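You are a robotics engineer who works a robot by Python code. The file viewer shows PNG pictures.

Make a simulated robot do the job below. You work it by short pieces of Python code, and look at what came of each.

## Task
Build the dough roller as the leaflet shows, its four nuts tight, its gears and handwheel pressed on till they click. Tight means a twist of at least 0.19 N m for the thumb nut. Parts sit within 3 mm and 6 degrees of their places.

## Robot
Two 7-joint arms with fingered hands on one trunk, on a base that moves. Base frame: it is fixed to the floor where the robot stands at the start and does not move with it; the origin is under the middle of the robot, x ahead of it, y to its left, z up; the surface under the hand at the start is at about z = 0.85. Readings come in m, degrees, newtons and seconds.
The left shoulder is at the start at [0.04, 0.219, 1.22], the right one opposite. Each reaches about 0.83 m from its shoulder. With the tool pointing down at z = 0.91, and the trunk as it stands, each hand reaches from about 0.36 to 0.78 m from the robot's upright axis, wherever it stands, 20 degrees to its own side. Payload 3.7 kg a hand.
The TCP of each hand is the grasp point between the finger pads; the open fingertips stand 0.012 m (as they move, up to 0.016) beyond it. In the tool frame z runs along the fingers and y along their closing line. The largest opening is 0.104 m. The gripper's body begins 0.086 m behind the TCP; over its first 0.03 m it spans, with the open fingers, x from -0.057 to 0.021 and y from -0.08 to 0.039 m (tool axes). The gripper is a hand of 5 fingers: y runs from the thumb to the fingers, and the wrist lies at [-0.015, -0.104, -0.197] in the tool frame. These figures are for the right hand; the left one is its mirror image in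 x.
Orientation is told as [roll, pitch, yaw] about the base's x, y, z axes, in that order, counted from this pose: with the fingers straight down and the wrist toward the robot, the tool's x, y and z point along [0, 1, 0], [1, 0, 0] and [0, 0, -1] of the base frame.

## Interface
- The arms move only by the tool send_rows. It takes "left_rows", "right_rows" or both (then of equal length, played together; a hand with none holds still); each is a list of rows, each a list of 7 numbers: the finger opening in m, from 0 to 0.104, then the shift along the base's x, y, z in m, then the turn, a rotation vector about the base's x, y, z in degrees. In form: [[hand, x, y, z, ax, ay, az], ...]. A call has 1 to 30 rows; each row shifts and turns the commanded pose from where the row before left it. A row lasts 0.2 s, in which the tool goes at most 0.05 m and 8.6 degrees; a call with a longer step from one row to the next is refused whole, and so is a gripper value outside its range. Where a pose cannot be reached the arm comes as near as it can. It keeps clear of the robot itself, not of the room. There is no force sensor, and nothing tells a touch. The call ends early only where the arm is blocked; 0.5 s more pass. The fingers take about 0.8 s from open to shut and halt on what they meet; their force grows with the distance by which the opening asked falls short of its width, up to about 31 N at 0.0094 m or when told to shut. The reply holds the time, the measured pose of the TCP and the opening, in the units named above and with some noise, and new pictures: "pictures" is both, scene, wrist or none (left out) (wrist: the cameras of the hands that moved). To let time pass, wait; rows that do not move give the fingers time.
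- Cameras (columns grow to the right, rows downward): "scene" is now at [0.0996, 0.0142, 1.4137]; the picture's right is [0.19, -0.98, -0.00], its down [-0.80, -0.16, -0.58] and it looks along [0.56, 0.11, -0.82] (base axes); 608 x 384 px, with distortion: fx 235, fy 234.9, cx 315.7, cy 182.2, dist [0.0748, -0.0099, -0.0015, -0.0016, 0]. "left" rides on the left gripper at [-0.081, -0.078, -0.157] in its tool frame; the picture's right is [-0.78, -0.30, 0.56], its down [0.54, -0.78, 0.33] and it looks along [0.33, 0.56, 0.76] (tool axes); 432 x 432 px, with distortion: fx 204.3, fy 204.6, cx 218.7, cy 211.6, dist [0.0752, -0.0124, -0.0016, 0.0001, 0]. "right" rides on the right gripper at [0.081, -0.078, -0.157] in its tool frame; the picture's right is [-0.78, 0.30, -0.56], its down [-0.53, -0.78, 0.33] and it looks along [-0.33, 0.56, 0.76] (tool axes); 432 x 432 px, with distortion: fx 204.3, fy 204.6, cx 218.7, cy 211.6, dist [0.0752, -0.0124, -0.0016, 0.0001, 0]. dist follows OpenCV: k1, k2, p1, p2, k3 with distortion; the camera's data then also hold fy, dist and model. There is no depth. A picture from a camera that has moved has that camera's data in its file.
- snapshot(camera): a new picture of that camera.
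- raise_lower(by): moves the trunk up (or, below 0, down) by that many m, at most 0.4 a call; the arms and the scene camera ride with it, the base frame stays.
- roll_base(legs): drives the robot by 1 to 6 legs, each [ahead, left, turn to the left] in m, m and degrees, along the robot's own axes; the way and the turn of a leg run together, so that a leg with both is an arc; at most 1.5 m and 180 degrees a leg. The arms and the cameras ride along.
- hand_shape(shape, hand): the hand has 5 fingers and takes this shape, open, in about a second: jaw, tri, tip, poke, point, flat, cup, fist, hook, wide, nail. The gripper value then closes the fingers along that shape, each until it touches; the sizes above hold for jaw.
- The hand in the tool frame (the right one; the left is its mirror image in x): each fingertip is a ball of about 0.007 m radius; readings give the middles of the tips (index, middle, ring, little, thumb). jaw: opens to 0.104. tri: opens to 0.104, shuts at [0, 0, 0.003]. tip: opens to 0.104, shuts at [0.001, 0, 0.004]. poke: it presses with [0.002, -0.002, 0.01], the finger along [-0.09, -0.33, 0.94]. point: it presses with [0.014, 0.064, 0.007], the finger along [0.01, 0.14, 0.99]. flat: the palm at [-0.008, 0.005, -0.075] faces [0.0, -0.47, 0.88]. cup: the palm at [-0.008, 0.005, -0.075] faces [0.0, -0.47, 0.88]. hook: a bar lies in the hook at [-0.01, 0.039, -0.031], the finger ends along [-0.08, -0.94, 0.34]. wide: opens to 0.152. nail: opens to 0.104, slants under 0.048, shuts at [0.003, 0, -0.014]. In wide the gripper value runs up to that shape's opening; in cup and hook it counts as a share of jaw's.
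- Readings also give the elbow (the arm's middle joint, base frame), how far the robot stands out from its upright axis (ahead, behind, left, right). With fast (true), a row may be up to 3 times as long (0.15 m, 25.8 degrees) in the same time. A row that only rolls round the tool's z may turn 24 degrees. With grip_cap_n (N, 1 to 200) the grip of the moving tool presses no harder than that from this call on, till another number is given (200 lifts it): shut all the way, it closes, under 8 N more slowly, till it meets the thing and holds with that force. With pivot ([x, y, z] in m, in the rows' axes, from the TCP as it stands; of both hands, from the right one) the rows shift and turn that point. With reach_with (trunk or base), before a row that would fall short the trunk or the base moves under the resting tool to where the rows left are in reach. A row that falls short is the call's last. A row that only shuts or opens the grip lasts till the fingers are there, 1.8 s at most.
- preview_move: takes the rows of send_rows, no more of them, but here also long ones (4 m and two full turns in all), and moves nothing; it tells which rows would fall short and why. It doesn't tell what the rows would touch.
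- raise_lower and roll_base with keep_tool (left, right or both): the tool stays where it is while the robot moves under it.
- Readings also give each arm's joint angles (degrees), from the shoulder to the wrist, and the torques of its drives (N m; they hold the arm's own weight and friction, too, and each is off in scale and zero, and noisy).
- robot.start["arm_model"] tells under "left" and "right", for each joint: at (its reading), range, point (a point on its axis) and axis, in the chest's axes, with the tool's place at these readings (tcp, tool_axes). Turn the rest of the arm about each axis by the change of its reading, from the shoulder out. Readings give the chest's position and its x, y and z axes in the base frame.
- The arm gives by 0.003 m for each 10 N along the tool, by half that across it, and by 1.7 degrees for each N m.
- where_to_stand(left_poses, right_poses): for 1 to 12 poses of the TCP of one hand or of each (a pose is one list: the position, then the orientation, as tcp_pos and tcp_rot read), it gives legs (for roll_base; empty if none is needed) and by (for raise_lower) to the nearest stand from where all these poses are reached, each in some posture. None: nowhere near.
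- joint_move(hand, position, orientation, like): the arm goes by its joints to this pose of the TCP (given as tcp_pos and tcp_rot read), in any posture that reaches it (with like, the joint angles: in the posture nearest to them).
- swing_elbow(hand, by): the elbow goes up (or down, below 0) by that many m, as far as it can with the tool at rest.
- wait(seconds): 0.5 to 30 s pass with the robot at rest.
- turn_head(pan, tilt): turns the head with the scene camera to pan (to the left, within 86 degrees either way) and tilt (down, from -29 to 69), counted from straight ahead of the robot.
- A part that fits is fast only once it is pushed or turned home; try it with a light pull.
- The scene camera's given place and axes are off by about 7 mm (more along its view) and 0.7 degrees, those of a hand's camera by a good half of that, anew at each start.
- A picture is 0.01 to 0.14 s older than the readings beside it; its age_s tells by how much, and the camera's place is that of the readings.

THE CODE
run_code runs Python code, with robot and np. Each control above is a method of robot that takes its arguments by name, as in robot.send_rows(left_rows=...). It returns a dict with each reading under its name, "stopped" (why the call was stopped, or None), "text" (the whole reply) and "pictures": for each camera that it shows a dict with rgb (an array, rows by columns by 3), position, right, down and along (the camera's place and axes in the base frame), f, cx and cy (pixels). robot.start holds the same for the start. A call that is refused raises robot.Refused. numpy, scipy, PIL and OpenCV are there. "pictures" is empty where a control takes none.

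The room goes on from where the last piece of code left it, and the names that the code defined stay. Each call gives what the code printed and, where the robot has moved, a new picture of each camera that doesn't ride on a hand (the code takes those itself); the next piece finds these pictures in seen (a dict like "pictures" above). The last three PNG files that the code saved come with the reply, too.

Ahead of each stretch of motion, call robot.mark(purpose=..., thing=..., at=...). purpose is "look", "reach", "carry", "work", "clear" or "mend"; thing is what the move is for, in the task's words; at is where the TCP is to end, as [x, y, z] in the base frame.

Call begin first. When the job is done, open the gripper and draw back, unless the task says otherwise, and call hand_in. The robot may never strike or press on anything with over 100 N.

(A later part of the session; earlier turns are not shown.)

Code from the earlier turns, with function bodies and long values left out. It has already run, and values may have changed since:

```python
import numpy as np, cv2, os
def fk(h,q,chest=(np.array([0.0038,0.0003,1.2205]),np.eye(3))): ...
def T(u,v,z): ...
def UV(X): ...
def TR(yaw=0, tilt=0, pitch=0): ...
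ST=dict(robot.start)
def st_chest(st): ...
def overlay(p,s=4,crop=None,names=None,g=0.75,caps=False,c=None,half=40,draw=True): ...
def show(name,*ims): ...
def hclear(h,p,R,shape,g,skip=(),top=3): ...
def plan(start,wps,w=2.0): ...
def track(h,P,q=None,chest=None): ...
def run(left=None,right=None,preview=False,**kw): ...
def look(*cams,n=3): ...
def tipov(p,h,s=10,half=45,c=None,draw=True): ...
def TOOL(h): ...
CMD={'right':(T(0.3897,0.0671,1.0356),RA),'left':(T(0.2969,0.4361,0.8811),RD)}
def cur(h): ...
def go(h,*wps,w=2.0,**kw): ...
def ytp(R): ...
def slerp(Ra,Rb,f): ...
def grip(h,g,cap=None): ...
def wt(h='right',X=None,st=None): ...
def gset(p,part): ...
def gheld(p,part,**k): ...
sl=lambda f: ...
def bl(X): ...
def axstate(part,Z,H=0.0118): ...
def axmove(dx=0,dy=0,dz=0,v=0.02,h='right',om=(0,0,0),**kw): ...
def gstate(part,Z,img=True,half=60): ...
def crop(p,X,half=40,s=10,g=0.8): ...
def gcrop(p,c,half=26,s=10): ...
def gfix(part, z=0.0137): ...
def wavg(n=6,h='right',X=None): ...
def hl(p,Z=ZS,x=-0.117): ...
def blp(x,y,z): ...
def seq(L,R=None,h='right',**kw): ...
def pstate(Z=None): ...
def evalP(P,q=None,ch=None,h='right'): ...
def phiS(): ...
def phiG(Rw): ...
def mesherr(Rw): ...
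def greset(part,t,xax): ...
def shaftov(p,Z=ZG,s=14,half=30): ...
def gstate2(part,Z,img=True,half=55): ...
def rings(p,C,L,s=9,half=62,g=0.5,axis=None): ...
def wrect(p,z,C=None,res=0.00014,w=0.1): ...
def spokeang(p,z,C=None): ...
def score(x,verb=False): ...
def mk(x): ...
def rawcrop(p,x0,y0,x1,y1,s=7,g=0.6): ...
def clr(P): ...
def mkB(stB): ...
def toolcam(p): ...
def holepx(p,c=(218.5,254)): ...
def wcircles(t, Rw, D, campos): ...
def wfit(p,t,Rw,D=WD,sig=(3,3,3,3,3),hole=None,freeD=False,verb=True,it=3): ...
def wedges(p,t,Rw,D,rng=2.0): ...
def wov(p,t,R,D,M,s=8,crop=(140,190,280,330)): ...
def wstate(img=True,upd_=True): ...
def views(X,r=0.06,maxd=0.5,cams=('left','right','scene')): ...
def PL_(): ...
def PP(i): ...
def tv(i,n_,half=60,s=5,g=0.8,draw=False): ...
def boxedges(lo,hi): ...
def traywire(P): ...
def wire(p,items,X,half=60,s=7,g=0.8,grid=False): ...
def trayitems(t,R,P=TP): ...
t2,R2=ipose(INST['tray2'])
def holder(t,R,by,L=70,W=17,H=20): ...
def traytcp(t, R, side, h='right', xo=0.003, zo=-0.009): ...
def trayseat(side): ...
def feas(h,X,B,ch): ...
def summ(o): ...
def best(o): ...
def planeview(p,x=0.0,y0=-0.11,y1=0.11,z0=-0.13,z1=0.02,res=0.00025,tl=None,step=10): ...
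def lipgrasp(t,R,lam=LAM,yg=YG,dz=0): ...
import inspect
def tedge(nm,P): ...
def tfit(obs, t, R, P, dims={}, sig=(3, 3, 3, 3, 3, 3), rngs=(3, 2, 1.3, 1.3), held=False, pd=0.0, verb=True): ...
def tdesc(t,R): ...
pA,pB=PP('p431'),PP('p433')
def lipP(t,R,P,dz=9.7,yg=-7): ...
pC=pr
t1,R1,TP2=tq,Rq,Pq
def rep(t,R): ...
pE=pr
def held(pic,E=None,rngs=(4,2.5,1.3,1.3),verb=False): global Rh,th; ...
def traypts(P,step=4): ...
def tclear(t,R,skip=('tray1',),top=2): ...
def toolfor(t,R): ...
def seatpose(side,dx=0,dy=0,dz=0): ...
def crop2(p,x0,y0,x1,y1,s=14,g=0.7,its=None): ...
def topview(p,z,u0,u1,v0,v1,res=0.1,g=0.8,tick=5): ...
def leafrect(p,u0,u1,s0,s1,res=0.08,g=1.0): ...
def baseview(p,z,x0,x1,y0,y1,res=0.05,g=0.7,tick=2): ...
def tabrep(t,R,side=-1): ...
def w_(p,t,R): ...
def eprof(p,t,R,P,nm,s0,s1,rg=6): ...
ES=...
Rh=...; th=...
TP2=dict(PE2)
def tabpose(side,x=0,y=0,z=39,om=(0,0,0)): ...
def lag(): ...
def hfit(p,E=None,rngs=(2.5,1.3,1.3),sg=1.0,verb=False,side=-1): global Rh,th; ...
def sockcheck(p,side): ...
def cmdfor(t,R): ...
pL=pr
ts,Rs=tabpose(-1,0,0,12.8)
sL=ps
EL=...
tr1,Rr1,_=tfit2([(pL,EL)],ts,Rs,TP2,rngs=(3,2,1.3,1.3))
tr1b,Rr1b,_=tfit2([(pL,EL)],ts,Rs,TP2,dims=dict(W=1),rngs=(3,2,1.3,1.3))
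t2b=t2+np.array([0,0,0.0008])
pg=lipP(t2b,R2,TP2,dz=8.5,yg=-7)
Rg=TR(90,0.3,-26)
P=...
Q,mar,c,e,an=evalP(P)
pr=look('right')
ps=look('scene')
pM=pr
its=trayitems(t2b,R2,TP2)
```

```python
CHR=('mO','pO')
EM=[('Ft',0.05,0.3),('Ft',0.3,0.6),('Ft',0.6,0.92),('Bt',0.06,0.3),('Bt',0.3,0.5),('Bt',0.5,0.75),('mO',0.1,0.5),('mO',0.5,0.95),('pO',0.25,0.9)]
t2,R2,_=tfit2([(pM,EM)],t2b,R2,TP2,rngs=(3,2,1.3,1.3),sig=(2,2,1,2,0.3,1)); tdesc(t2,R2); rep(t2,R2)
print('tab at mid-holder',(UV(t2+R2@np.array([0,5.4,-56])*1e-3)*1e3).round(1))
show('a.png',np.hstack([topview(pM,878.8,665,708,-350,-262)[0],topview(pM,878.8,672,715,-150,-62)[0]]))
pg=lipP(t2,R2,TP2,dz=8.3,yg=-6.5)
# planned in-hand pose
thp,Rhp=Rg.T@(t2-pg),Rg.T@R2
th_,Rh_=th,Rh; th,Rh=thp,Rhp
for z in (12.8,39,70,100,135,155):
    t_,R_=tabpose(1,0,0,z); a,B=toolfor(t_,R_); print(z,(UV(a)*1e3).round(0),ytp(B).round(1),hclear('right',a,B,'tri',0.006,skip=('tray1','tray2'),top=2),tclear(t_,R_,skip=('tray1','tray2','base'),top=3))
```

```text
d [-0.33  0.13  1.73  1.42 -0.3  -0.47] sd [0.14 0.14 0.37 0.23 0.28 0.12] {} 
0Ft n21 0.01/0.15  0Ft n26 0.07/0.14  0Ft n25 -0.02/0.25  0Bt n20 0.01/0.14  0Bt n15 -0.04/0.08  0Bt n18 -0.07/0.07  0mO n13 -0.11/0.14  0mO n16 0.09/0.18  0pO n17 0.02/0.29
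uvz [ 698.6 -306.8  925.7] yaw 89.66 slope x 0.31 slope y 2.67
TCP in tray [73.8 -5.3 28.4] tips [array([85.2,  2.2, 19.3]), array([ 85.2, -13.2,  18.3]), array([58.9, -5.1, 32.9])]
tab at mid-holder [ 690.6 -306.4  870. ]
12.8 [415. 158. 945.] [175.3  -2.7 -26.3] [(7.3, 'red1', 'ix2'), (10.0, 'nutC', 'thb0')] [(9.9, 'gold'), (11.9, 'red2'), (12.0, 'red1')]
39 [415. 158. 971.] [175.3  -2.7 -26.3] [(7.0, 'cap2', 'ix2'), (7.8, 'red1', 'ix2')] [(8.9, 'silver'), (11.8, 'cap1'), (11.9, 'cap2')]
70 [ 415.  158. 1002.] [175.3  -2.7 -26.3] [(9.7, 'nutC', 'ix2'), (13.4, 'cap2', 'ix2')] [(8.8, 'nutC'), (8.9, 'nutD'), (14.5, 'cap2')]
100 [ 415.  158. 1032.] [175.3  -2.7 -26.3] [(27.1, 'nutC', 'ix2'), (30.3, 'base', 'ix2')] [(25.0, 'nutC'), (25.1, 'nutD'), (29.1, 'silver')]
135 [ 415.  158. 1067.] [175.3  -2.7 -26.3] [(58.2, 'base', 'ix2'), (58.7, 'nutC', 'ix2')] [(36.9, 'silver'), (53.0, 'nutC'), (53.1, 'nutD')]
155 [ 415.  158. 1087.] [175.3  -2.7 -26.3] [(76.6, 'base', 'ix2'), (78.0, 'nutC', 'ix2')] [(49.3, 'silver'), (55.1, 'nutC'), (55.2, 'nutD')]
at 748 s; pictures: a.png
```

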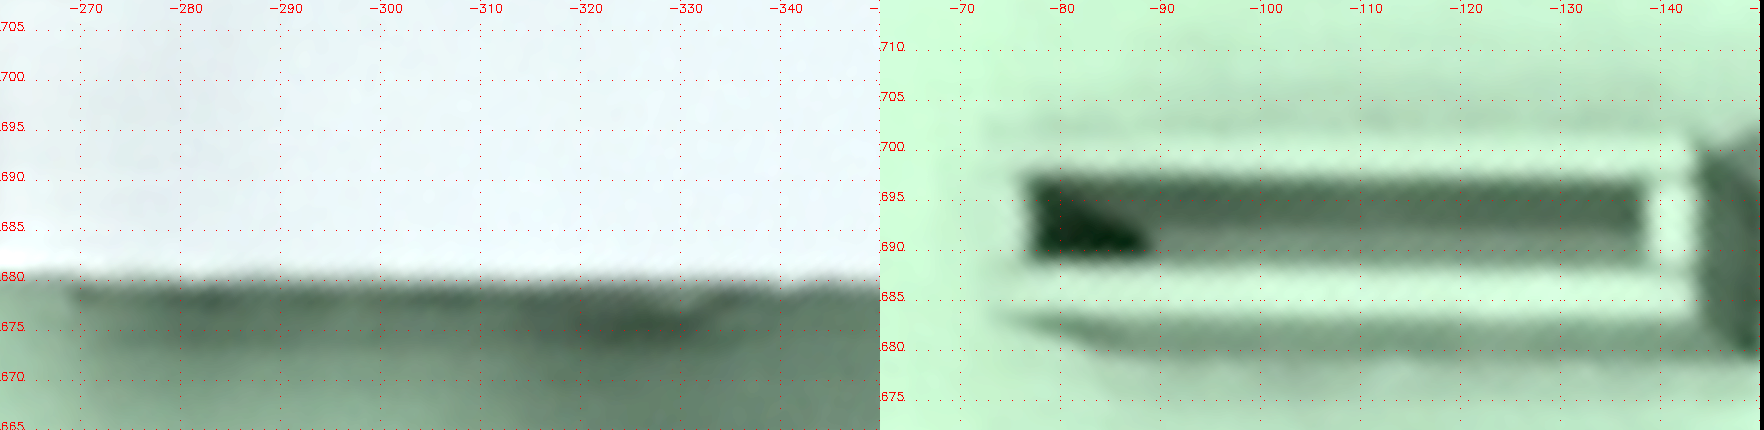

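```python
pg=T(0.7057,-0.2368,0.9322); t2g=T(0.6990,-0.3068,0.9245)
th,Rh=Rg.T@(t2g-pg),Rg.T@R2
q0=np.array(ST['right_joint angles']); CH=st_chest(ST)
aL,BL=TOOL('left'); qL=np.array(ST['left_joint angles']); _,_,PsL,_=fk('left',qL,CH)
LP=[(aL+BL@np.array(x),r) for x,r in (((-0.081,-0.078,-0.157),0.035),((0,0.03,0),0.015),((0,-0.03,0),0.012),((0.0,0.0,-0.08),0.05),((0.01,-0.05,-0.13),0.045),((0.015,-0.104,-0.197),0.05))]
LP+=[(PsL[5]+(PsL[3]-PsL[5])*s,0.055) for s in (0.25,0.5,0.75,1)]
def selfclear(p,R,Ps):
    RP=[(p+R@np.array(x),r) for x,r in (((0.081,-0.078,-0.157),0.035),((0,0,-0.02),0.02),((-0.015,0.0,-0.08),0.05),((-0.01,-0.05,-0.13),0.045),((-0.015,-0.104,-0.197),0.05))]+[(Ps[5]+(Ps[3]-Ps[5])*s,0.055) for s in np.linspace(0.1,1,7)]
    return min((round((np.linalg.norm(a-b)-ra-rb)*1e3),i,j) for i,(a,ra) in enumerate(RP) for j,(b,rb) in enumerate(LP))
def carry2(start,zc=150):
    a3,B3=toolfor(*tabpose(1,0,0,zc)); B0=start[1]
    W=[dict(p=T(0.61,-0.15,1.02),R=slerp(B0,B3,0.25),v=0.022),dict(p=T(0.46,0.0,a3[2]+0.004),R=slerp(B0,B3,0.8),v=0.022),dict(p=a3,R=B3,v=0.02)]
    return W,a3,B3
st0=(pg+np.array([0,0,0.036]),Rg,0.0); W,a3,B3=carry2(st0)
a4,B4=toolfor(*tabpose(1,0,0,45))
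P2=plan(st0,W+[dict(p=a4,R=B4,v=0.014)]); print(len(P2))
tr=track('right',P2,q0,CH)
for (p_,R_,g_),t_ in list(zip(P2,tr))[::2]+[(P2[-1],tr[-1])]:
    Ps=t_[3]; print((UV(p_)*1e3).round(0),round(ytp(R_)[0]),t_[0].round(0),'ik %.0f'%(t_[1]*1e3),selfclear(p_,R_,Ps),hclear('right',p_,R_,'tri',0.005,skip=('tray1','tray2'),top=1),tclear(p_+R_@th,R_@Rh,skip=('tray1','tray2'),top=1))
Q,mar,c,e,an=evalP(P2); print(mar.round(0),(c*1e3).round(0),e,an)
print([(UV(a)*1e3).round(0) for a,r in LP])
```

```text
35
[ 702. -234.  970.] 91 [ 89.  60. -95.  50. 104. -82. -72.] ik 0 (464, 10, 0) [(28.1, 'wallB', 'palm3')] [(38.4, 'table')]
[ 677. -210.  984.] 96 [ 91.  64. -95.  63. 102. -83. -68.] ik 0 (458, 7, 0) [(58.6, 'wallB', 'lit1')] [(52.0, 'table')]
[ 647. -184. 1000.] 103 [ 93.  66. -94.  74. 102. -84. -66.] ik 0 (428, 0, 0) [(90.9, 'wallB', 'wrist')] [(67.7, 'table')]
[ 618. -157. 1016.] 110 [ 95.  67. -94.  84. 102. -86. -64.] ik 0 (391, 5, 0) [(120.6, 'wallB', 'wrist')] [(83.4, 'table')]
[ 589. -129. 1029.] 118 [ 96.  67. -93.  91. 102. -87. -64.] ik 0 (348, 4, 0) [(130.2, 'nutB', 'mid1')] [(96.9, 'table')]
[ 560. -100. 1042.] 127 [ 97.  65. -92.  98. 104. -89. -65.] ik 0 (304, 4, 0) [(113.9, 'nutB', 'mid1')] [(109.4, 'table')]
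[ 531.  -71. 1055.] 136 [ 99.  63. -91. 103. 105. -90. -66.] ik 0 (261, 4, 0) [(112.8, 'nutB', 'mid1')] [(111.7, 'nutB')]
[ 502.  -42. 1067.] 145 [100.  59. -90. 107. 107. -91. -67.] ik 0 (217, 4, 0) [(112.5, 'nutB', 'mid2')] [(104.6, 'nutB')]
[ 473.  -13. 1080.] 154 [101.  54. -88. 110. 109. -92. -68.] ik 0 (174, 4, 0) [(102.7, 'nutA', 'mid1')] [(100.2, 'nutB')]
[ 454.   21. 1085.] 160 [101.  48. -88. 110. 110. -92. -69.] ik 0 (134, 4, 0) [(90.7, 'base', 'mid1')] [(69.7, 'nutB')]
[ 444.   59. 1084.] 165 [101.  41. -88. 107. 110. -91. -69.] ik 0 (97, 4, 0) [(80.8, 'base', 'ix2')] [(36.2, 'nutB')]
[ 434.   96. 1083.] 169 [100.  34. -88. 103. 110. -90. -71.] ik 0 (61, 4, 0) [(76.0, 'base', 'mid2')] [(26.6, 'silver')]
[ 423.  134. 1082.] 173 [100.  27. -88.  98. 109. -90. -73.] ik 0 (27, 4, 0) [(69.2, 'base', 'ix2')] [(29.4, 'silver')]
[ 417.  157. 1071.] 175 [ 99.  23. -88.  94. 108. -89. -75.] ik 0 (14, 4, 0) [(62.1, 'base', 'ix2')] [(39.2, 'silver')]
[ 417.  158. 1044.] 175 [ 96.  23. -90.  95. 106. -87. -75.] ik 0 (30, 4, 0) [(37.8, 'nutC', 'ix2')] [(29.5, 'silver')]
[ 417.  158. 1017.] 175 [ 94.  24. -92.  96. 103. -84. -75.] ik 0 (41, 4, 3) [(16.4, 'nutC', 'ix2')] [(12.6, 'nutC')]
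[417. 158. 990.] 175 [ 91.  24. -93.  96. 101. -82. -75.] ik 0 (49, 4, 3) [(7.9, 'cap2', 'ix2')] [(8.8, 'nutC')]
[417. 158. 977.] 175 [ 90.  23. -94.  96.  99. -81. -76.] ik 0 (55, 4, 3) [(6.4, 'cap2', 'ix2')] [(9.0, 'silver')]
[417. 158. 977.] 175 [ 90.  23. -94.  96.  99. -81. -76.] ik 0 (55, 4, 3) [(6.4, 'cap2', 'ix2')] [(9.0, 'silver')]
[69. 46. 52. 33. 54. 23. 96.] [177.  94.  25. 291. 150.] 5.699202410832708e-09 8.503121425289412e-07
[array([ 357.,  213., 1348.]), array([ 457.,  303., 1191.]), array([ 397.,  298., 1191.]), array([ 427.,  301., 1271.]), array([ 377.,  306., 1321.]), array([ 322.,  306., 1388.]), array([ 255.,  342., 1381.]), array([ 193.,  379., 1372.]), array([ 130.,  417., 1364.]), array([  68.,  454., 1355.])]
at 748 s; pictures: none, as the robot has not moved
```

```python
robot.mark(purpose='reach',thing='second tray',at=[float(x) for x in pg])
go('right',dict(p=T(0.7059,-0.2370,0.9313),R=Rg,v=0.008)); wt()
pr=look('right'); ps=look('scene'); pN=pr
tn,Rn,_=tfit2([(pN,EM)],t2,R2,TP2,rngs=(3,2,1.3,1.3),sig=(2,2,1,2,0.3,1)); tdesc(tn,Rn); rep(tn,Rn)
show('a.png',tipov(pr,'right',s=11,half=45,draw=False),tipov(ps,'right',s=22,half=22,draw=False))
```

```text
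right uvz [ 703.  -236.6  932.8] rpy [ 0.7 25.9 90.1] gap 0.0169 E [ 437. -318. 1203.] q [83.6, 59.0, -94.0, 48.0, 104.8, -77.8, -73.2] t 749.5
   off [-2.9  0.4  1.5] [ 0.   0.4 -0.1]
   F tool [-0.1  0.5  0.3] Mz 0.085
d [-0.25 -0.01 -0.16  0.04 -0.05 -0.09] sd [0.12 0.12 0.26 0.19 0.21 0.11] {} 
0Ft n23 0.01/0.26  0Ft n30 0.02/0.28  0Ft n28 -0.01/0.16  0Bt n23 -0.01/0.15  0Bt n17 0.03/0.08  0Bt n20 -0.02/0.07  0mO n12 -0.02/0.23  0mO n18 0.00/0.21  0pO n18 -0.01/0.32
uvz [ 698.6 -307.   925.6] yaw 89.57 slope x 0.35 slope y 2.72
TCP in tray [70.8 -4.5  6.1] tips [array([82.2,  3. , -3.1]), array([ 82.2, -12.4,  -4. ]), array([55.9, -4.3, 10.5])]
at 750 s; pictures: scene, a.png
```

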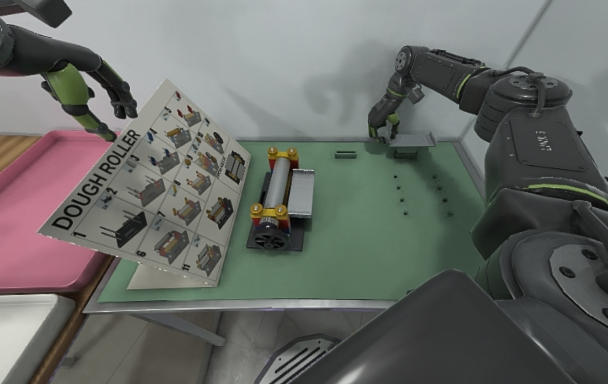

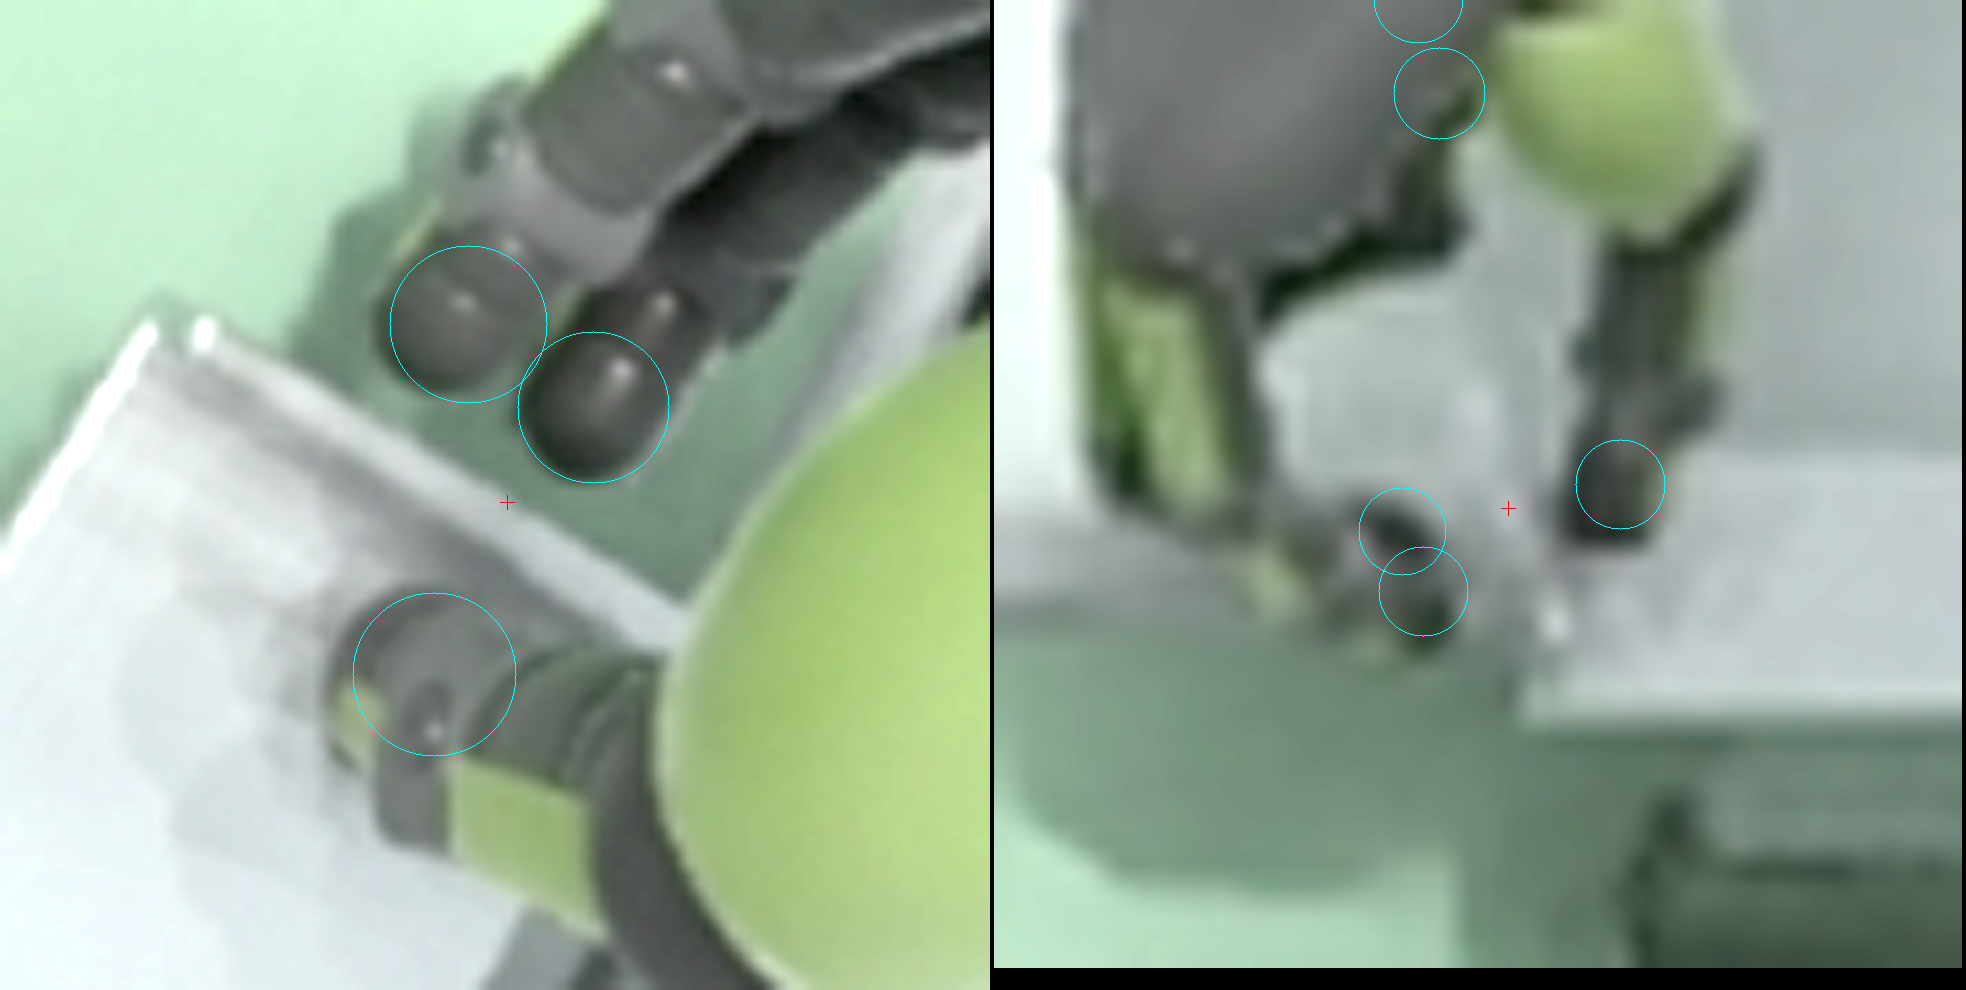

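```python
for q_,E_ in ((pB,EM),(pC,EM),(pE,ES)):
    t_,R_,_=tfit2([(q_,E_)],t1,R1,TP2,rngs=(3,2,1.3,1.3),sig=(2,2,1,2,0.3 if q_ is not pE else 2,1),verb=False); tdesc(t_,R_); a,B=q_['tools']['right']; print('  TCP in tray',(R_.T@(a-t_)*1e3).round(1),(UV(a)*1e3).round(1))
a,B=pN['tools']['right']; print((UV(a)*1e3).round(1),(UV(TOOL('right')[0])*1e3).round(1))
```

```text
uvz [ 700.  -107.2  924.1] yaw 89.66 slope x 0.28 slope y 2.73
  TCP in tray [74.5 -5.  29.3] [706.8 -32.8 953.5]
uvz [ 700.6 -107.4  924.4] yaw 89.63 slope x 0.22 slope y 2.83
  TCP in tray [72.  -4.7  9.1] [706.2 -35.5 933.5]
uvz [ 699.5 -105.9  925. ] yaw 89.33 slope x -0.72 slope y 2.19
  TCP in tray [69.8 -6.9  7.5] [707.5 -36.1 931.3]
[ 703.9 -236.3  931.9] [ 703.9 -236.3  931.9]
at 750 s; pictures: none, as the robot has not moved
```

```python
p0,R0=CMD['right']; d=Rn@np.array([-0.6,-1.9,1.2])*1e-3
run(right=[(p0+d,R0,0.016),(p0+d,R0,0.011),(p0+d,R0,0.006),(p0+d,R0,0.006)],grip_cap_n=16)
grip('right',0,16); wt()
pr=look('right'); pO_=pr
to,Ro,_=tfit2([(pr,ES)],tn,Rn,TP2,rngs=(4,2.5,1.3,1.3),sig=(2,2,2,2,2,2)); tdesc(to,Ro); rep(to,Ro)
a,B=pr['tools']['right']; th,Rh=B.T@(to-a),B.T@Ro
show('a.png',tipov(pr,'right',s=11,half=45,draw=False),crop2(pr,50,200,260,432,s=4,its=trayitems(to,Ro,TP2)))
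```

```text
right uvz [ 706.2 -236.4  933.6] rpy [ 0.6 25.6 90.1] gap 0.0086 E [ 440. -313. 1200.] q [83.7, 58.4, -93.8, 46.6, 104.9, -78.1, -74.0] t 751.8
   off [-1.7  1.3  1.2] [ 0.3  0.3 -0. ]
right uvz [ 705.9 -236.6  933.6] rpy [ 0.6 25.5 90.1] gap 0.0067 E [ 438. -316. 1203.] q [83.7, 58.5, -93.7, 46.7, 105.0, -78.1, -74.0] t 753.1
   tips [[0.0095, 0.0091, 0.0037], [-0.008, 0.0094, 0.0033], [-0.025, -0.0049, -0.0646], [-0.0367, -0.0053, -0.0697], [0.001, -0.0081, 0.0023]]
   F tool [ 0.4 -1.1 -0. ] Mz -0.050
d [-0.39  1.18  0.39 -0.88  0.72  0.01] sd [0.13 0.15 0.35 0.2  0.29 0.12] {} 
0Ft n24 -0.01/0.16  0Ft n30 0.03/0.16  0Ft n28 -0.01/0.20  0Bt n22 -0.00/0.07  0Bt n18 -0.02/0.07  0Bt n20 0.01/0.09  0mO n12 0.01/0.16  0mO n18 -0.02/0.18  0pO n6 -0.06/0.33
uvz [ 697.5 -307.4  926. ] yaw 89.62 slope x -0.37 slope y 1.84
TCP in tray [70.3 -8.1  7.7] tips [array([76.8,  1.3,  0.3]), array([ 77.4, -16.2,   0.9]), array([62. , -7.1,  9.1])]
at 753 s; pictures: scene, a.png
```

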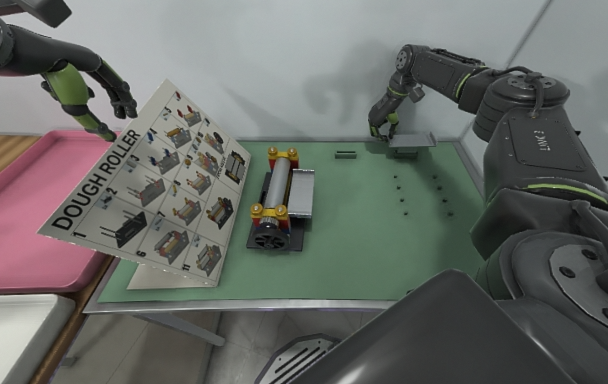

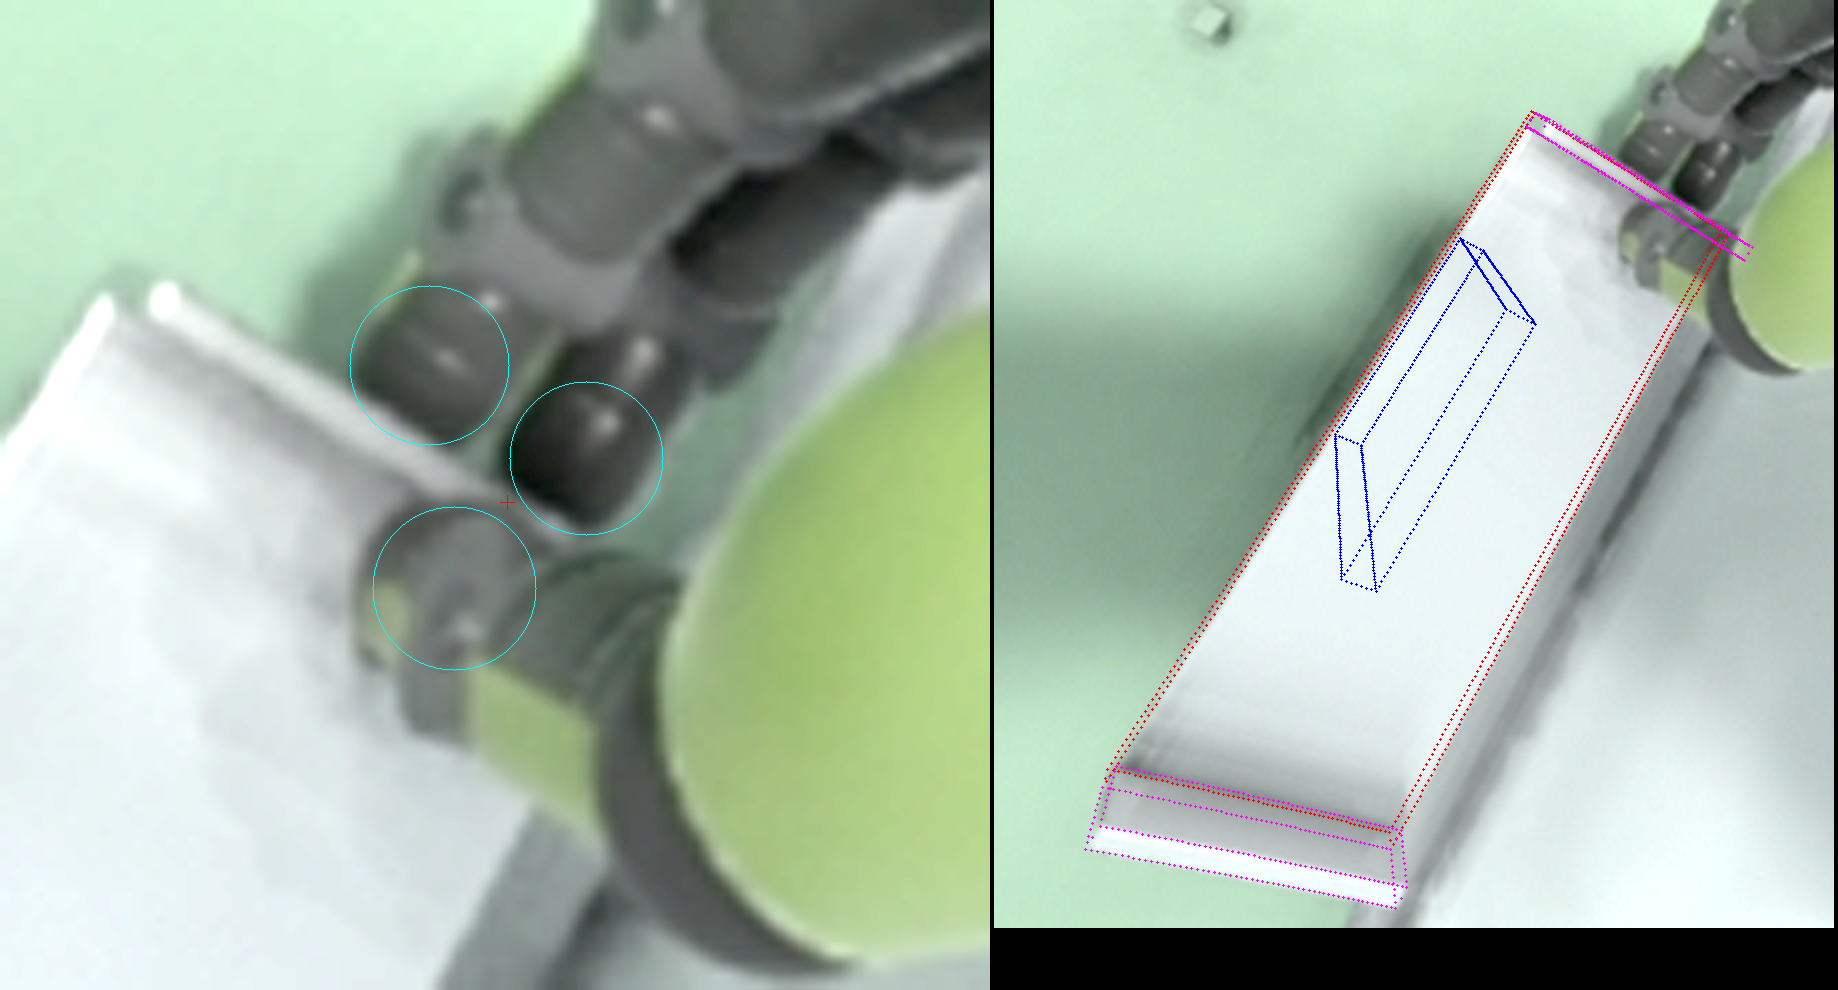

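```python
robot.mark(purpose='carry',thing='second tray',at=[float(x) for x in toolfor(*tabpose(1,0,0,12.8))[0]])
p0,R0=CMD['right']
go('right',dict(p=p0+Ro[:,2]*0.034,R=R0,v=0.008)); wt(); print(ST['right_fingertips'])
pr=look('right'); ps=look('scene'); pP=pr
c=hfit(pr,ES,rngs=(7,4,2,1.3,1.3),verb=True,sg=1.0,side=1); tw,Rw=w_(pr,th,Rh); tdesc(tw,Rw); rep(tw,Rw)
its=trayitems(tw,Rw,TP2)
show('a.png',crop2(pr,50,200,260,432,s=5,its=its),wire(ps,its,tw+np.array([0,0,-0.02]),half=40,s=11))
```

```text
right uvz [ 705.6 -237.1  966.6] rpy [ 0.6 26.  90.2] gap 0.0066 E [ 436. -320. 1215.] q [87.4, 59.5, -92.8, 48.6, 103.0, -82.2, -72.1] t 755.0
   off [-3.3  0.3  0.2] [-0.   0.3  0.1]
   F tool [-0.1  0.2  0.2] Mz -0.037
[[0.0078, 0.0082, 0.0031], [-0.0101, 0.0081, 0.0027], [-0.025, -0.0049, -0.0646], [-0.0367, -0.0053, -0.0697], [0.0002, -0.0079, 0.002]]
d [-0.47 -0.78 -0.25 -2.18  1.89 -3.55] sd [0.12 0.23 0.58 0.21 0.28 0.12] {} 
0Ft n27 -0.10/0.42  0Ft n31 0.05/0.20  0Ft n28 -0.00/0.33  0Bt n25 0.09/0.06  0Bt n18 -0.00/0.08  0Bt n21 0.01/0.10  0mO n9 0.07/0.14  0mO n19 -0.04/0.13  0pO n7 -0.10/0.34
in-hand change deg [-2.18  1.89 -3.55] TCP in tray [70.7 -7.3  8. ]
  tab bottom [ 231.35 -385.35   37.74] rot(roll,pitch,yaw) [  1.71   2.22 -90.16]
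uvz [ 693.6 -307.   961.7] yaw 86.11 slope x -2.50 slope y -0.33
TCP in tray [70.7 -7.3  8. ] tips [array([76.4,  1. ,  2. ]), array([ 77.7, -16.9,   2.2]), array([62.6, -7.7,  9.3])]
at 755 s; pictures: scene, a.png
```

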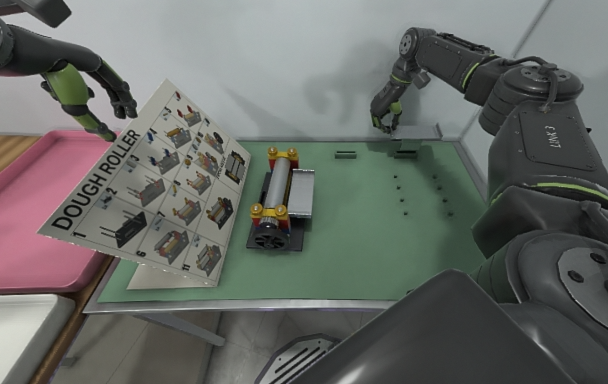

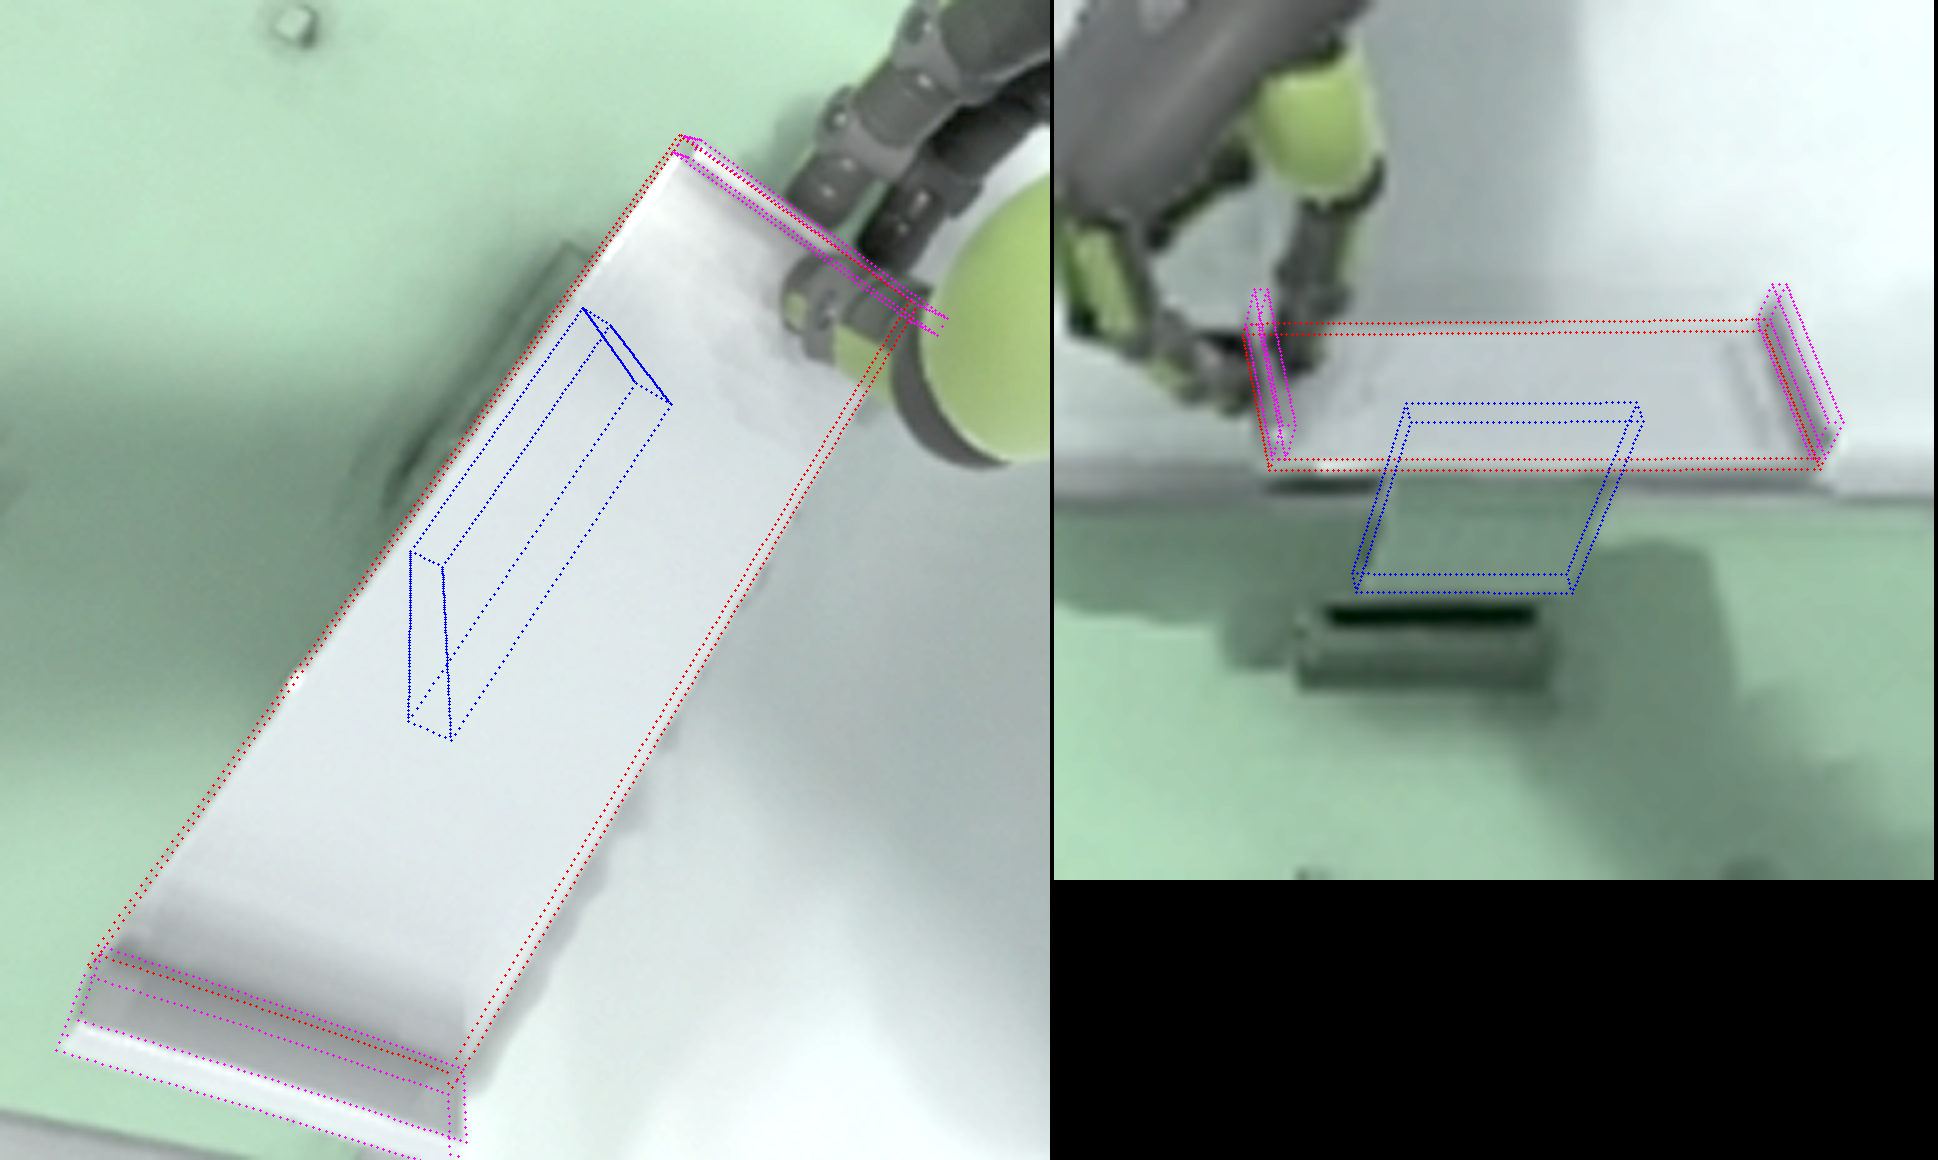

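```python
q0=np.array(ST['right_joint angles']); CH=st_chest(ST)
W,a3,B3=carry2(cur('right'),zc=152); a4,B4=toolfor(*tabpose(1,0,2,100))
P2=plan(cur('right'),W+[dict(p=a4,R=B4,v=0.016)]); print(len(P2))
l0=cur('left'); dL=T(-0.01,0.075,0.01)-T(0,0,0); n=len(P2)
sm=lambda f:(3*f*f-2*f**3)
PLf=[(l0[0]+dL*sm(min(1,(i+1)/14)),l0[1],l0[2]) for i in range(n)]
LP0=LP; LP=[(a+dL*(1 if j<6 else 0.6),r) for j,(a,r) in enumerate(LP0)]
tr=track('right',P2,q0,CH)
for (p_,R_,g_),t_ in list(zip(P2,tr))[::2]+[(P2[-1],tr[-1])]:
    Ps=t_[3]; print((UV(p_)*1e3).round(0),round(ytp(R_)[0]),t_[0].round(0),selfclear(p_,R_,Ps),hclear('right',p_,R_,'tri',0.005,skip=('tray1','tray2'),top=1),tclear(p_+R_@th,R_@Rh,skip=('tray1','tray2'),top=1))
Q,mar,c,e,an=evalP(P2); print(mar.round(0),(c*1e3).round(0),e,an)
print(hclear('left',PLf[-1][0],PLf[-1][1],'tri',0.04,top=2),l0[2])
Ql,marl,cl,el,anl=evalP(PLf,q=qL,ch=CH,h='left'); print(Ql[-1].round(0),marl.round(0),(cl*1e3).round(0),el)
run(left=PLf[:30],right=P2[:30],preview=True)
```

```text
31
[ 705. -234.  968.] 91 [ 88.  59. -93.  49. 103. -82. -72.] (538, 10, 0) [(24.9, 'wallB', 'palm3')] [(38.0, 'table')]
[ 680. -212.  982.] 97 [ 90.  63. -93.  61. 102. -83. -69.] (532, 7, 0) [(55.3, 'wallB', 'palm3')] [(51.9, 'table')]
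[ 650. -185.  998.] 104 [ 92.  65. -93.  72. 101. -85. -67.] (502, 5, 0) [(85.2, 'wallB', 'wrist')] [(67.9, 'table')]
[ 620. -159. 1014.] 110 [ 93.  66. -92.  82. 102. -87. -65.] (465, 4, 0) [(113.8, 'wallB', 'wrist')] [(83.8, 'table')]
[ 591. -131. 1028.] 119 [ 95.  66. -91.  89. 103. -89. -65.] (422, 4, 0) [(132.6, 'nutB', 'mid1')] [(97.9, 'table')]
[ 563. -103. 1042.] 129 [ 96.  64. -90.  95. 104. -91. -66.] (379, 4, 0) [(115.8, 'nutB', 'mid1')] [(110.7, 'table')]
[ 534.  -74. 1055.] 138 [ 97.  62. -89. 100. 106. -93. -68.] (335, 4, 0) [(113.9, 'nutB', 'mid1')] [(115.7, 'nutB')]
[ 505.  -45. 1068.] 148 [ 98.  58. -88. 104. 109. -94. -69.] (292, 4, 0) [(113.4, 'nutB', 'mid2')] [(106.5, 'nutB')]
[ 476.  -16. 1081.] 157 [ 99.  53. -87. 107. 111. -95. -71.] (248, 4, 0) [(106.9, 'nutA', 'mid1')] [(104.7, 'nutB')]
[ 456.   16. 1088.] 164 [100.  47. -86. 107. 112. -96. -72.] (207, 4, 0) [(95.8, 'base', 'mid1')] [(77.4, 'nutB')]
[ 445.   54. 1087.] 169 [ 99.  40. -86. 103. 112. -95. -73.] (169, 4, 0) [(84.1, 'nutA', 'mid2')] [(41.9, 'nutB')]
[ 435.   91. 1086.] 173 [ 99.  33. -86.  99. 112. -95. -74.] (131, 4, 0) [(79.1, 'base', 'ix2')] [(30.6, 'silver')]
[ 425.  129. 1085.] 177 [ 99.  26. -86.  94. 112. -95. -77.] (94, 4, 0) [(72.7, 'base', 'ix2')] [(29.0, 'silver')]
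[ 417.  157. 1077.] -180 [ 98.  21. -87.  90. 111. -94. -80.] (69, 4, 0) [(67.4, 'base', 'ix2')] [(40.9, 'silver')]
[ 416.  160. 1047.] -180 [ 95.  21. -89.  90. 108. -92. -80.] (80, 4, 0) [(41.7, 'nutC', 'ix2')] [(31.3, 'silver')]
[ 416.  161. 1032.] -180 [ 94.  21. -89.  90. 107. -90. -80.] (89, 4, 0) [(29.1, 'nutC', 'ix2')] [(25.1, 'nutC')]
[ 416.  161. 1032.] -180 [ 94.  21. -89.  90. 107. -90. -80.] (89, 4, 0) [(29.1, 'nutC', 'ix2')] [(25.1, 'nutC')]
[70. 44. 54. 37. 52. 19. 92.] [192.  97.  21. 290. 205.] 2.0672674227290384e-08 2.961379289086844e-06
[(73.3, 'leaflet', 'ix2'), (302.8, 'table', 'mid2')] 0.04
[118.  40. -97.  91.  94. -68.  30.] [ 51.  56.  50.  47.  70.  47. 129.] [213. 649. 422. 344. 383.] 3.4549459272763056e-08
30 rows: every row is in reach
at 755 s; pictures: scene
```

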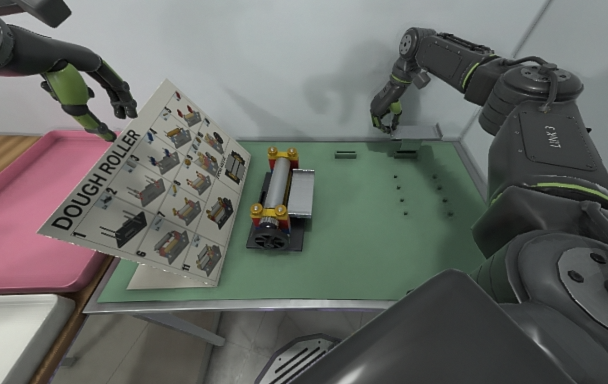

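```python
P2=plan(cur('right'),W+[dict(p=a4,R=B4,v=0.0185)]); n=len(P2); print(n); assert n<=30
run(left=PLf[:n],right=P2); wt(); print(ST['right_fingertips'])
pr=look('right'); ps=look('scene'); pQ=pr
its=trayitems(*w_(pr,th,Rh),TP2)
show('r.png',crop2(pr,0,60,290,432,s=4,its=its),wire(ps,its,blp(0,52,80),half=45,s=9))
```

```text
30
left uvz [ 416.2  375.3 1202.3] rpy [-0.2  0.   5.2] gap 0.0406 E [  36.  476. 1341.] q [116.8, 39.9, -95.8, 92.5, 92.9, -68.0, 30.7] t 762.1
   off [-0.2  0.5  0.4] [-0.1 -0.1  0. ]
right uvz [ 413.5  161.7 1031.3] rpy [   0.7   23.4 -179.6] gap 0.0051 E [ 460. -116. 1247.] q [94.0, 21.4, -90.1, 91.7, 107.1, -89.5, -79.8] t 762.1
   off [-2.8  0.7 -0.7] [ 0.1  0.  -0.1]
   F tool [ 0.4 -0.6 -0.6] Mz 0.064
[[0.0078, 0.0082, 0.0031], [-0.0087, 0.0074, 0.0029], [-0.025, -0.0049, -0.0646], [-0.0367, -0.0053, -0.0697], [0.0002, -0.0079, 0.002]]
at 762 s; pictures: scene, r.png
```

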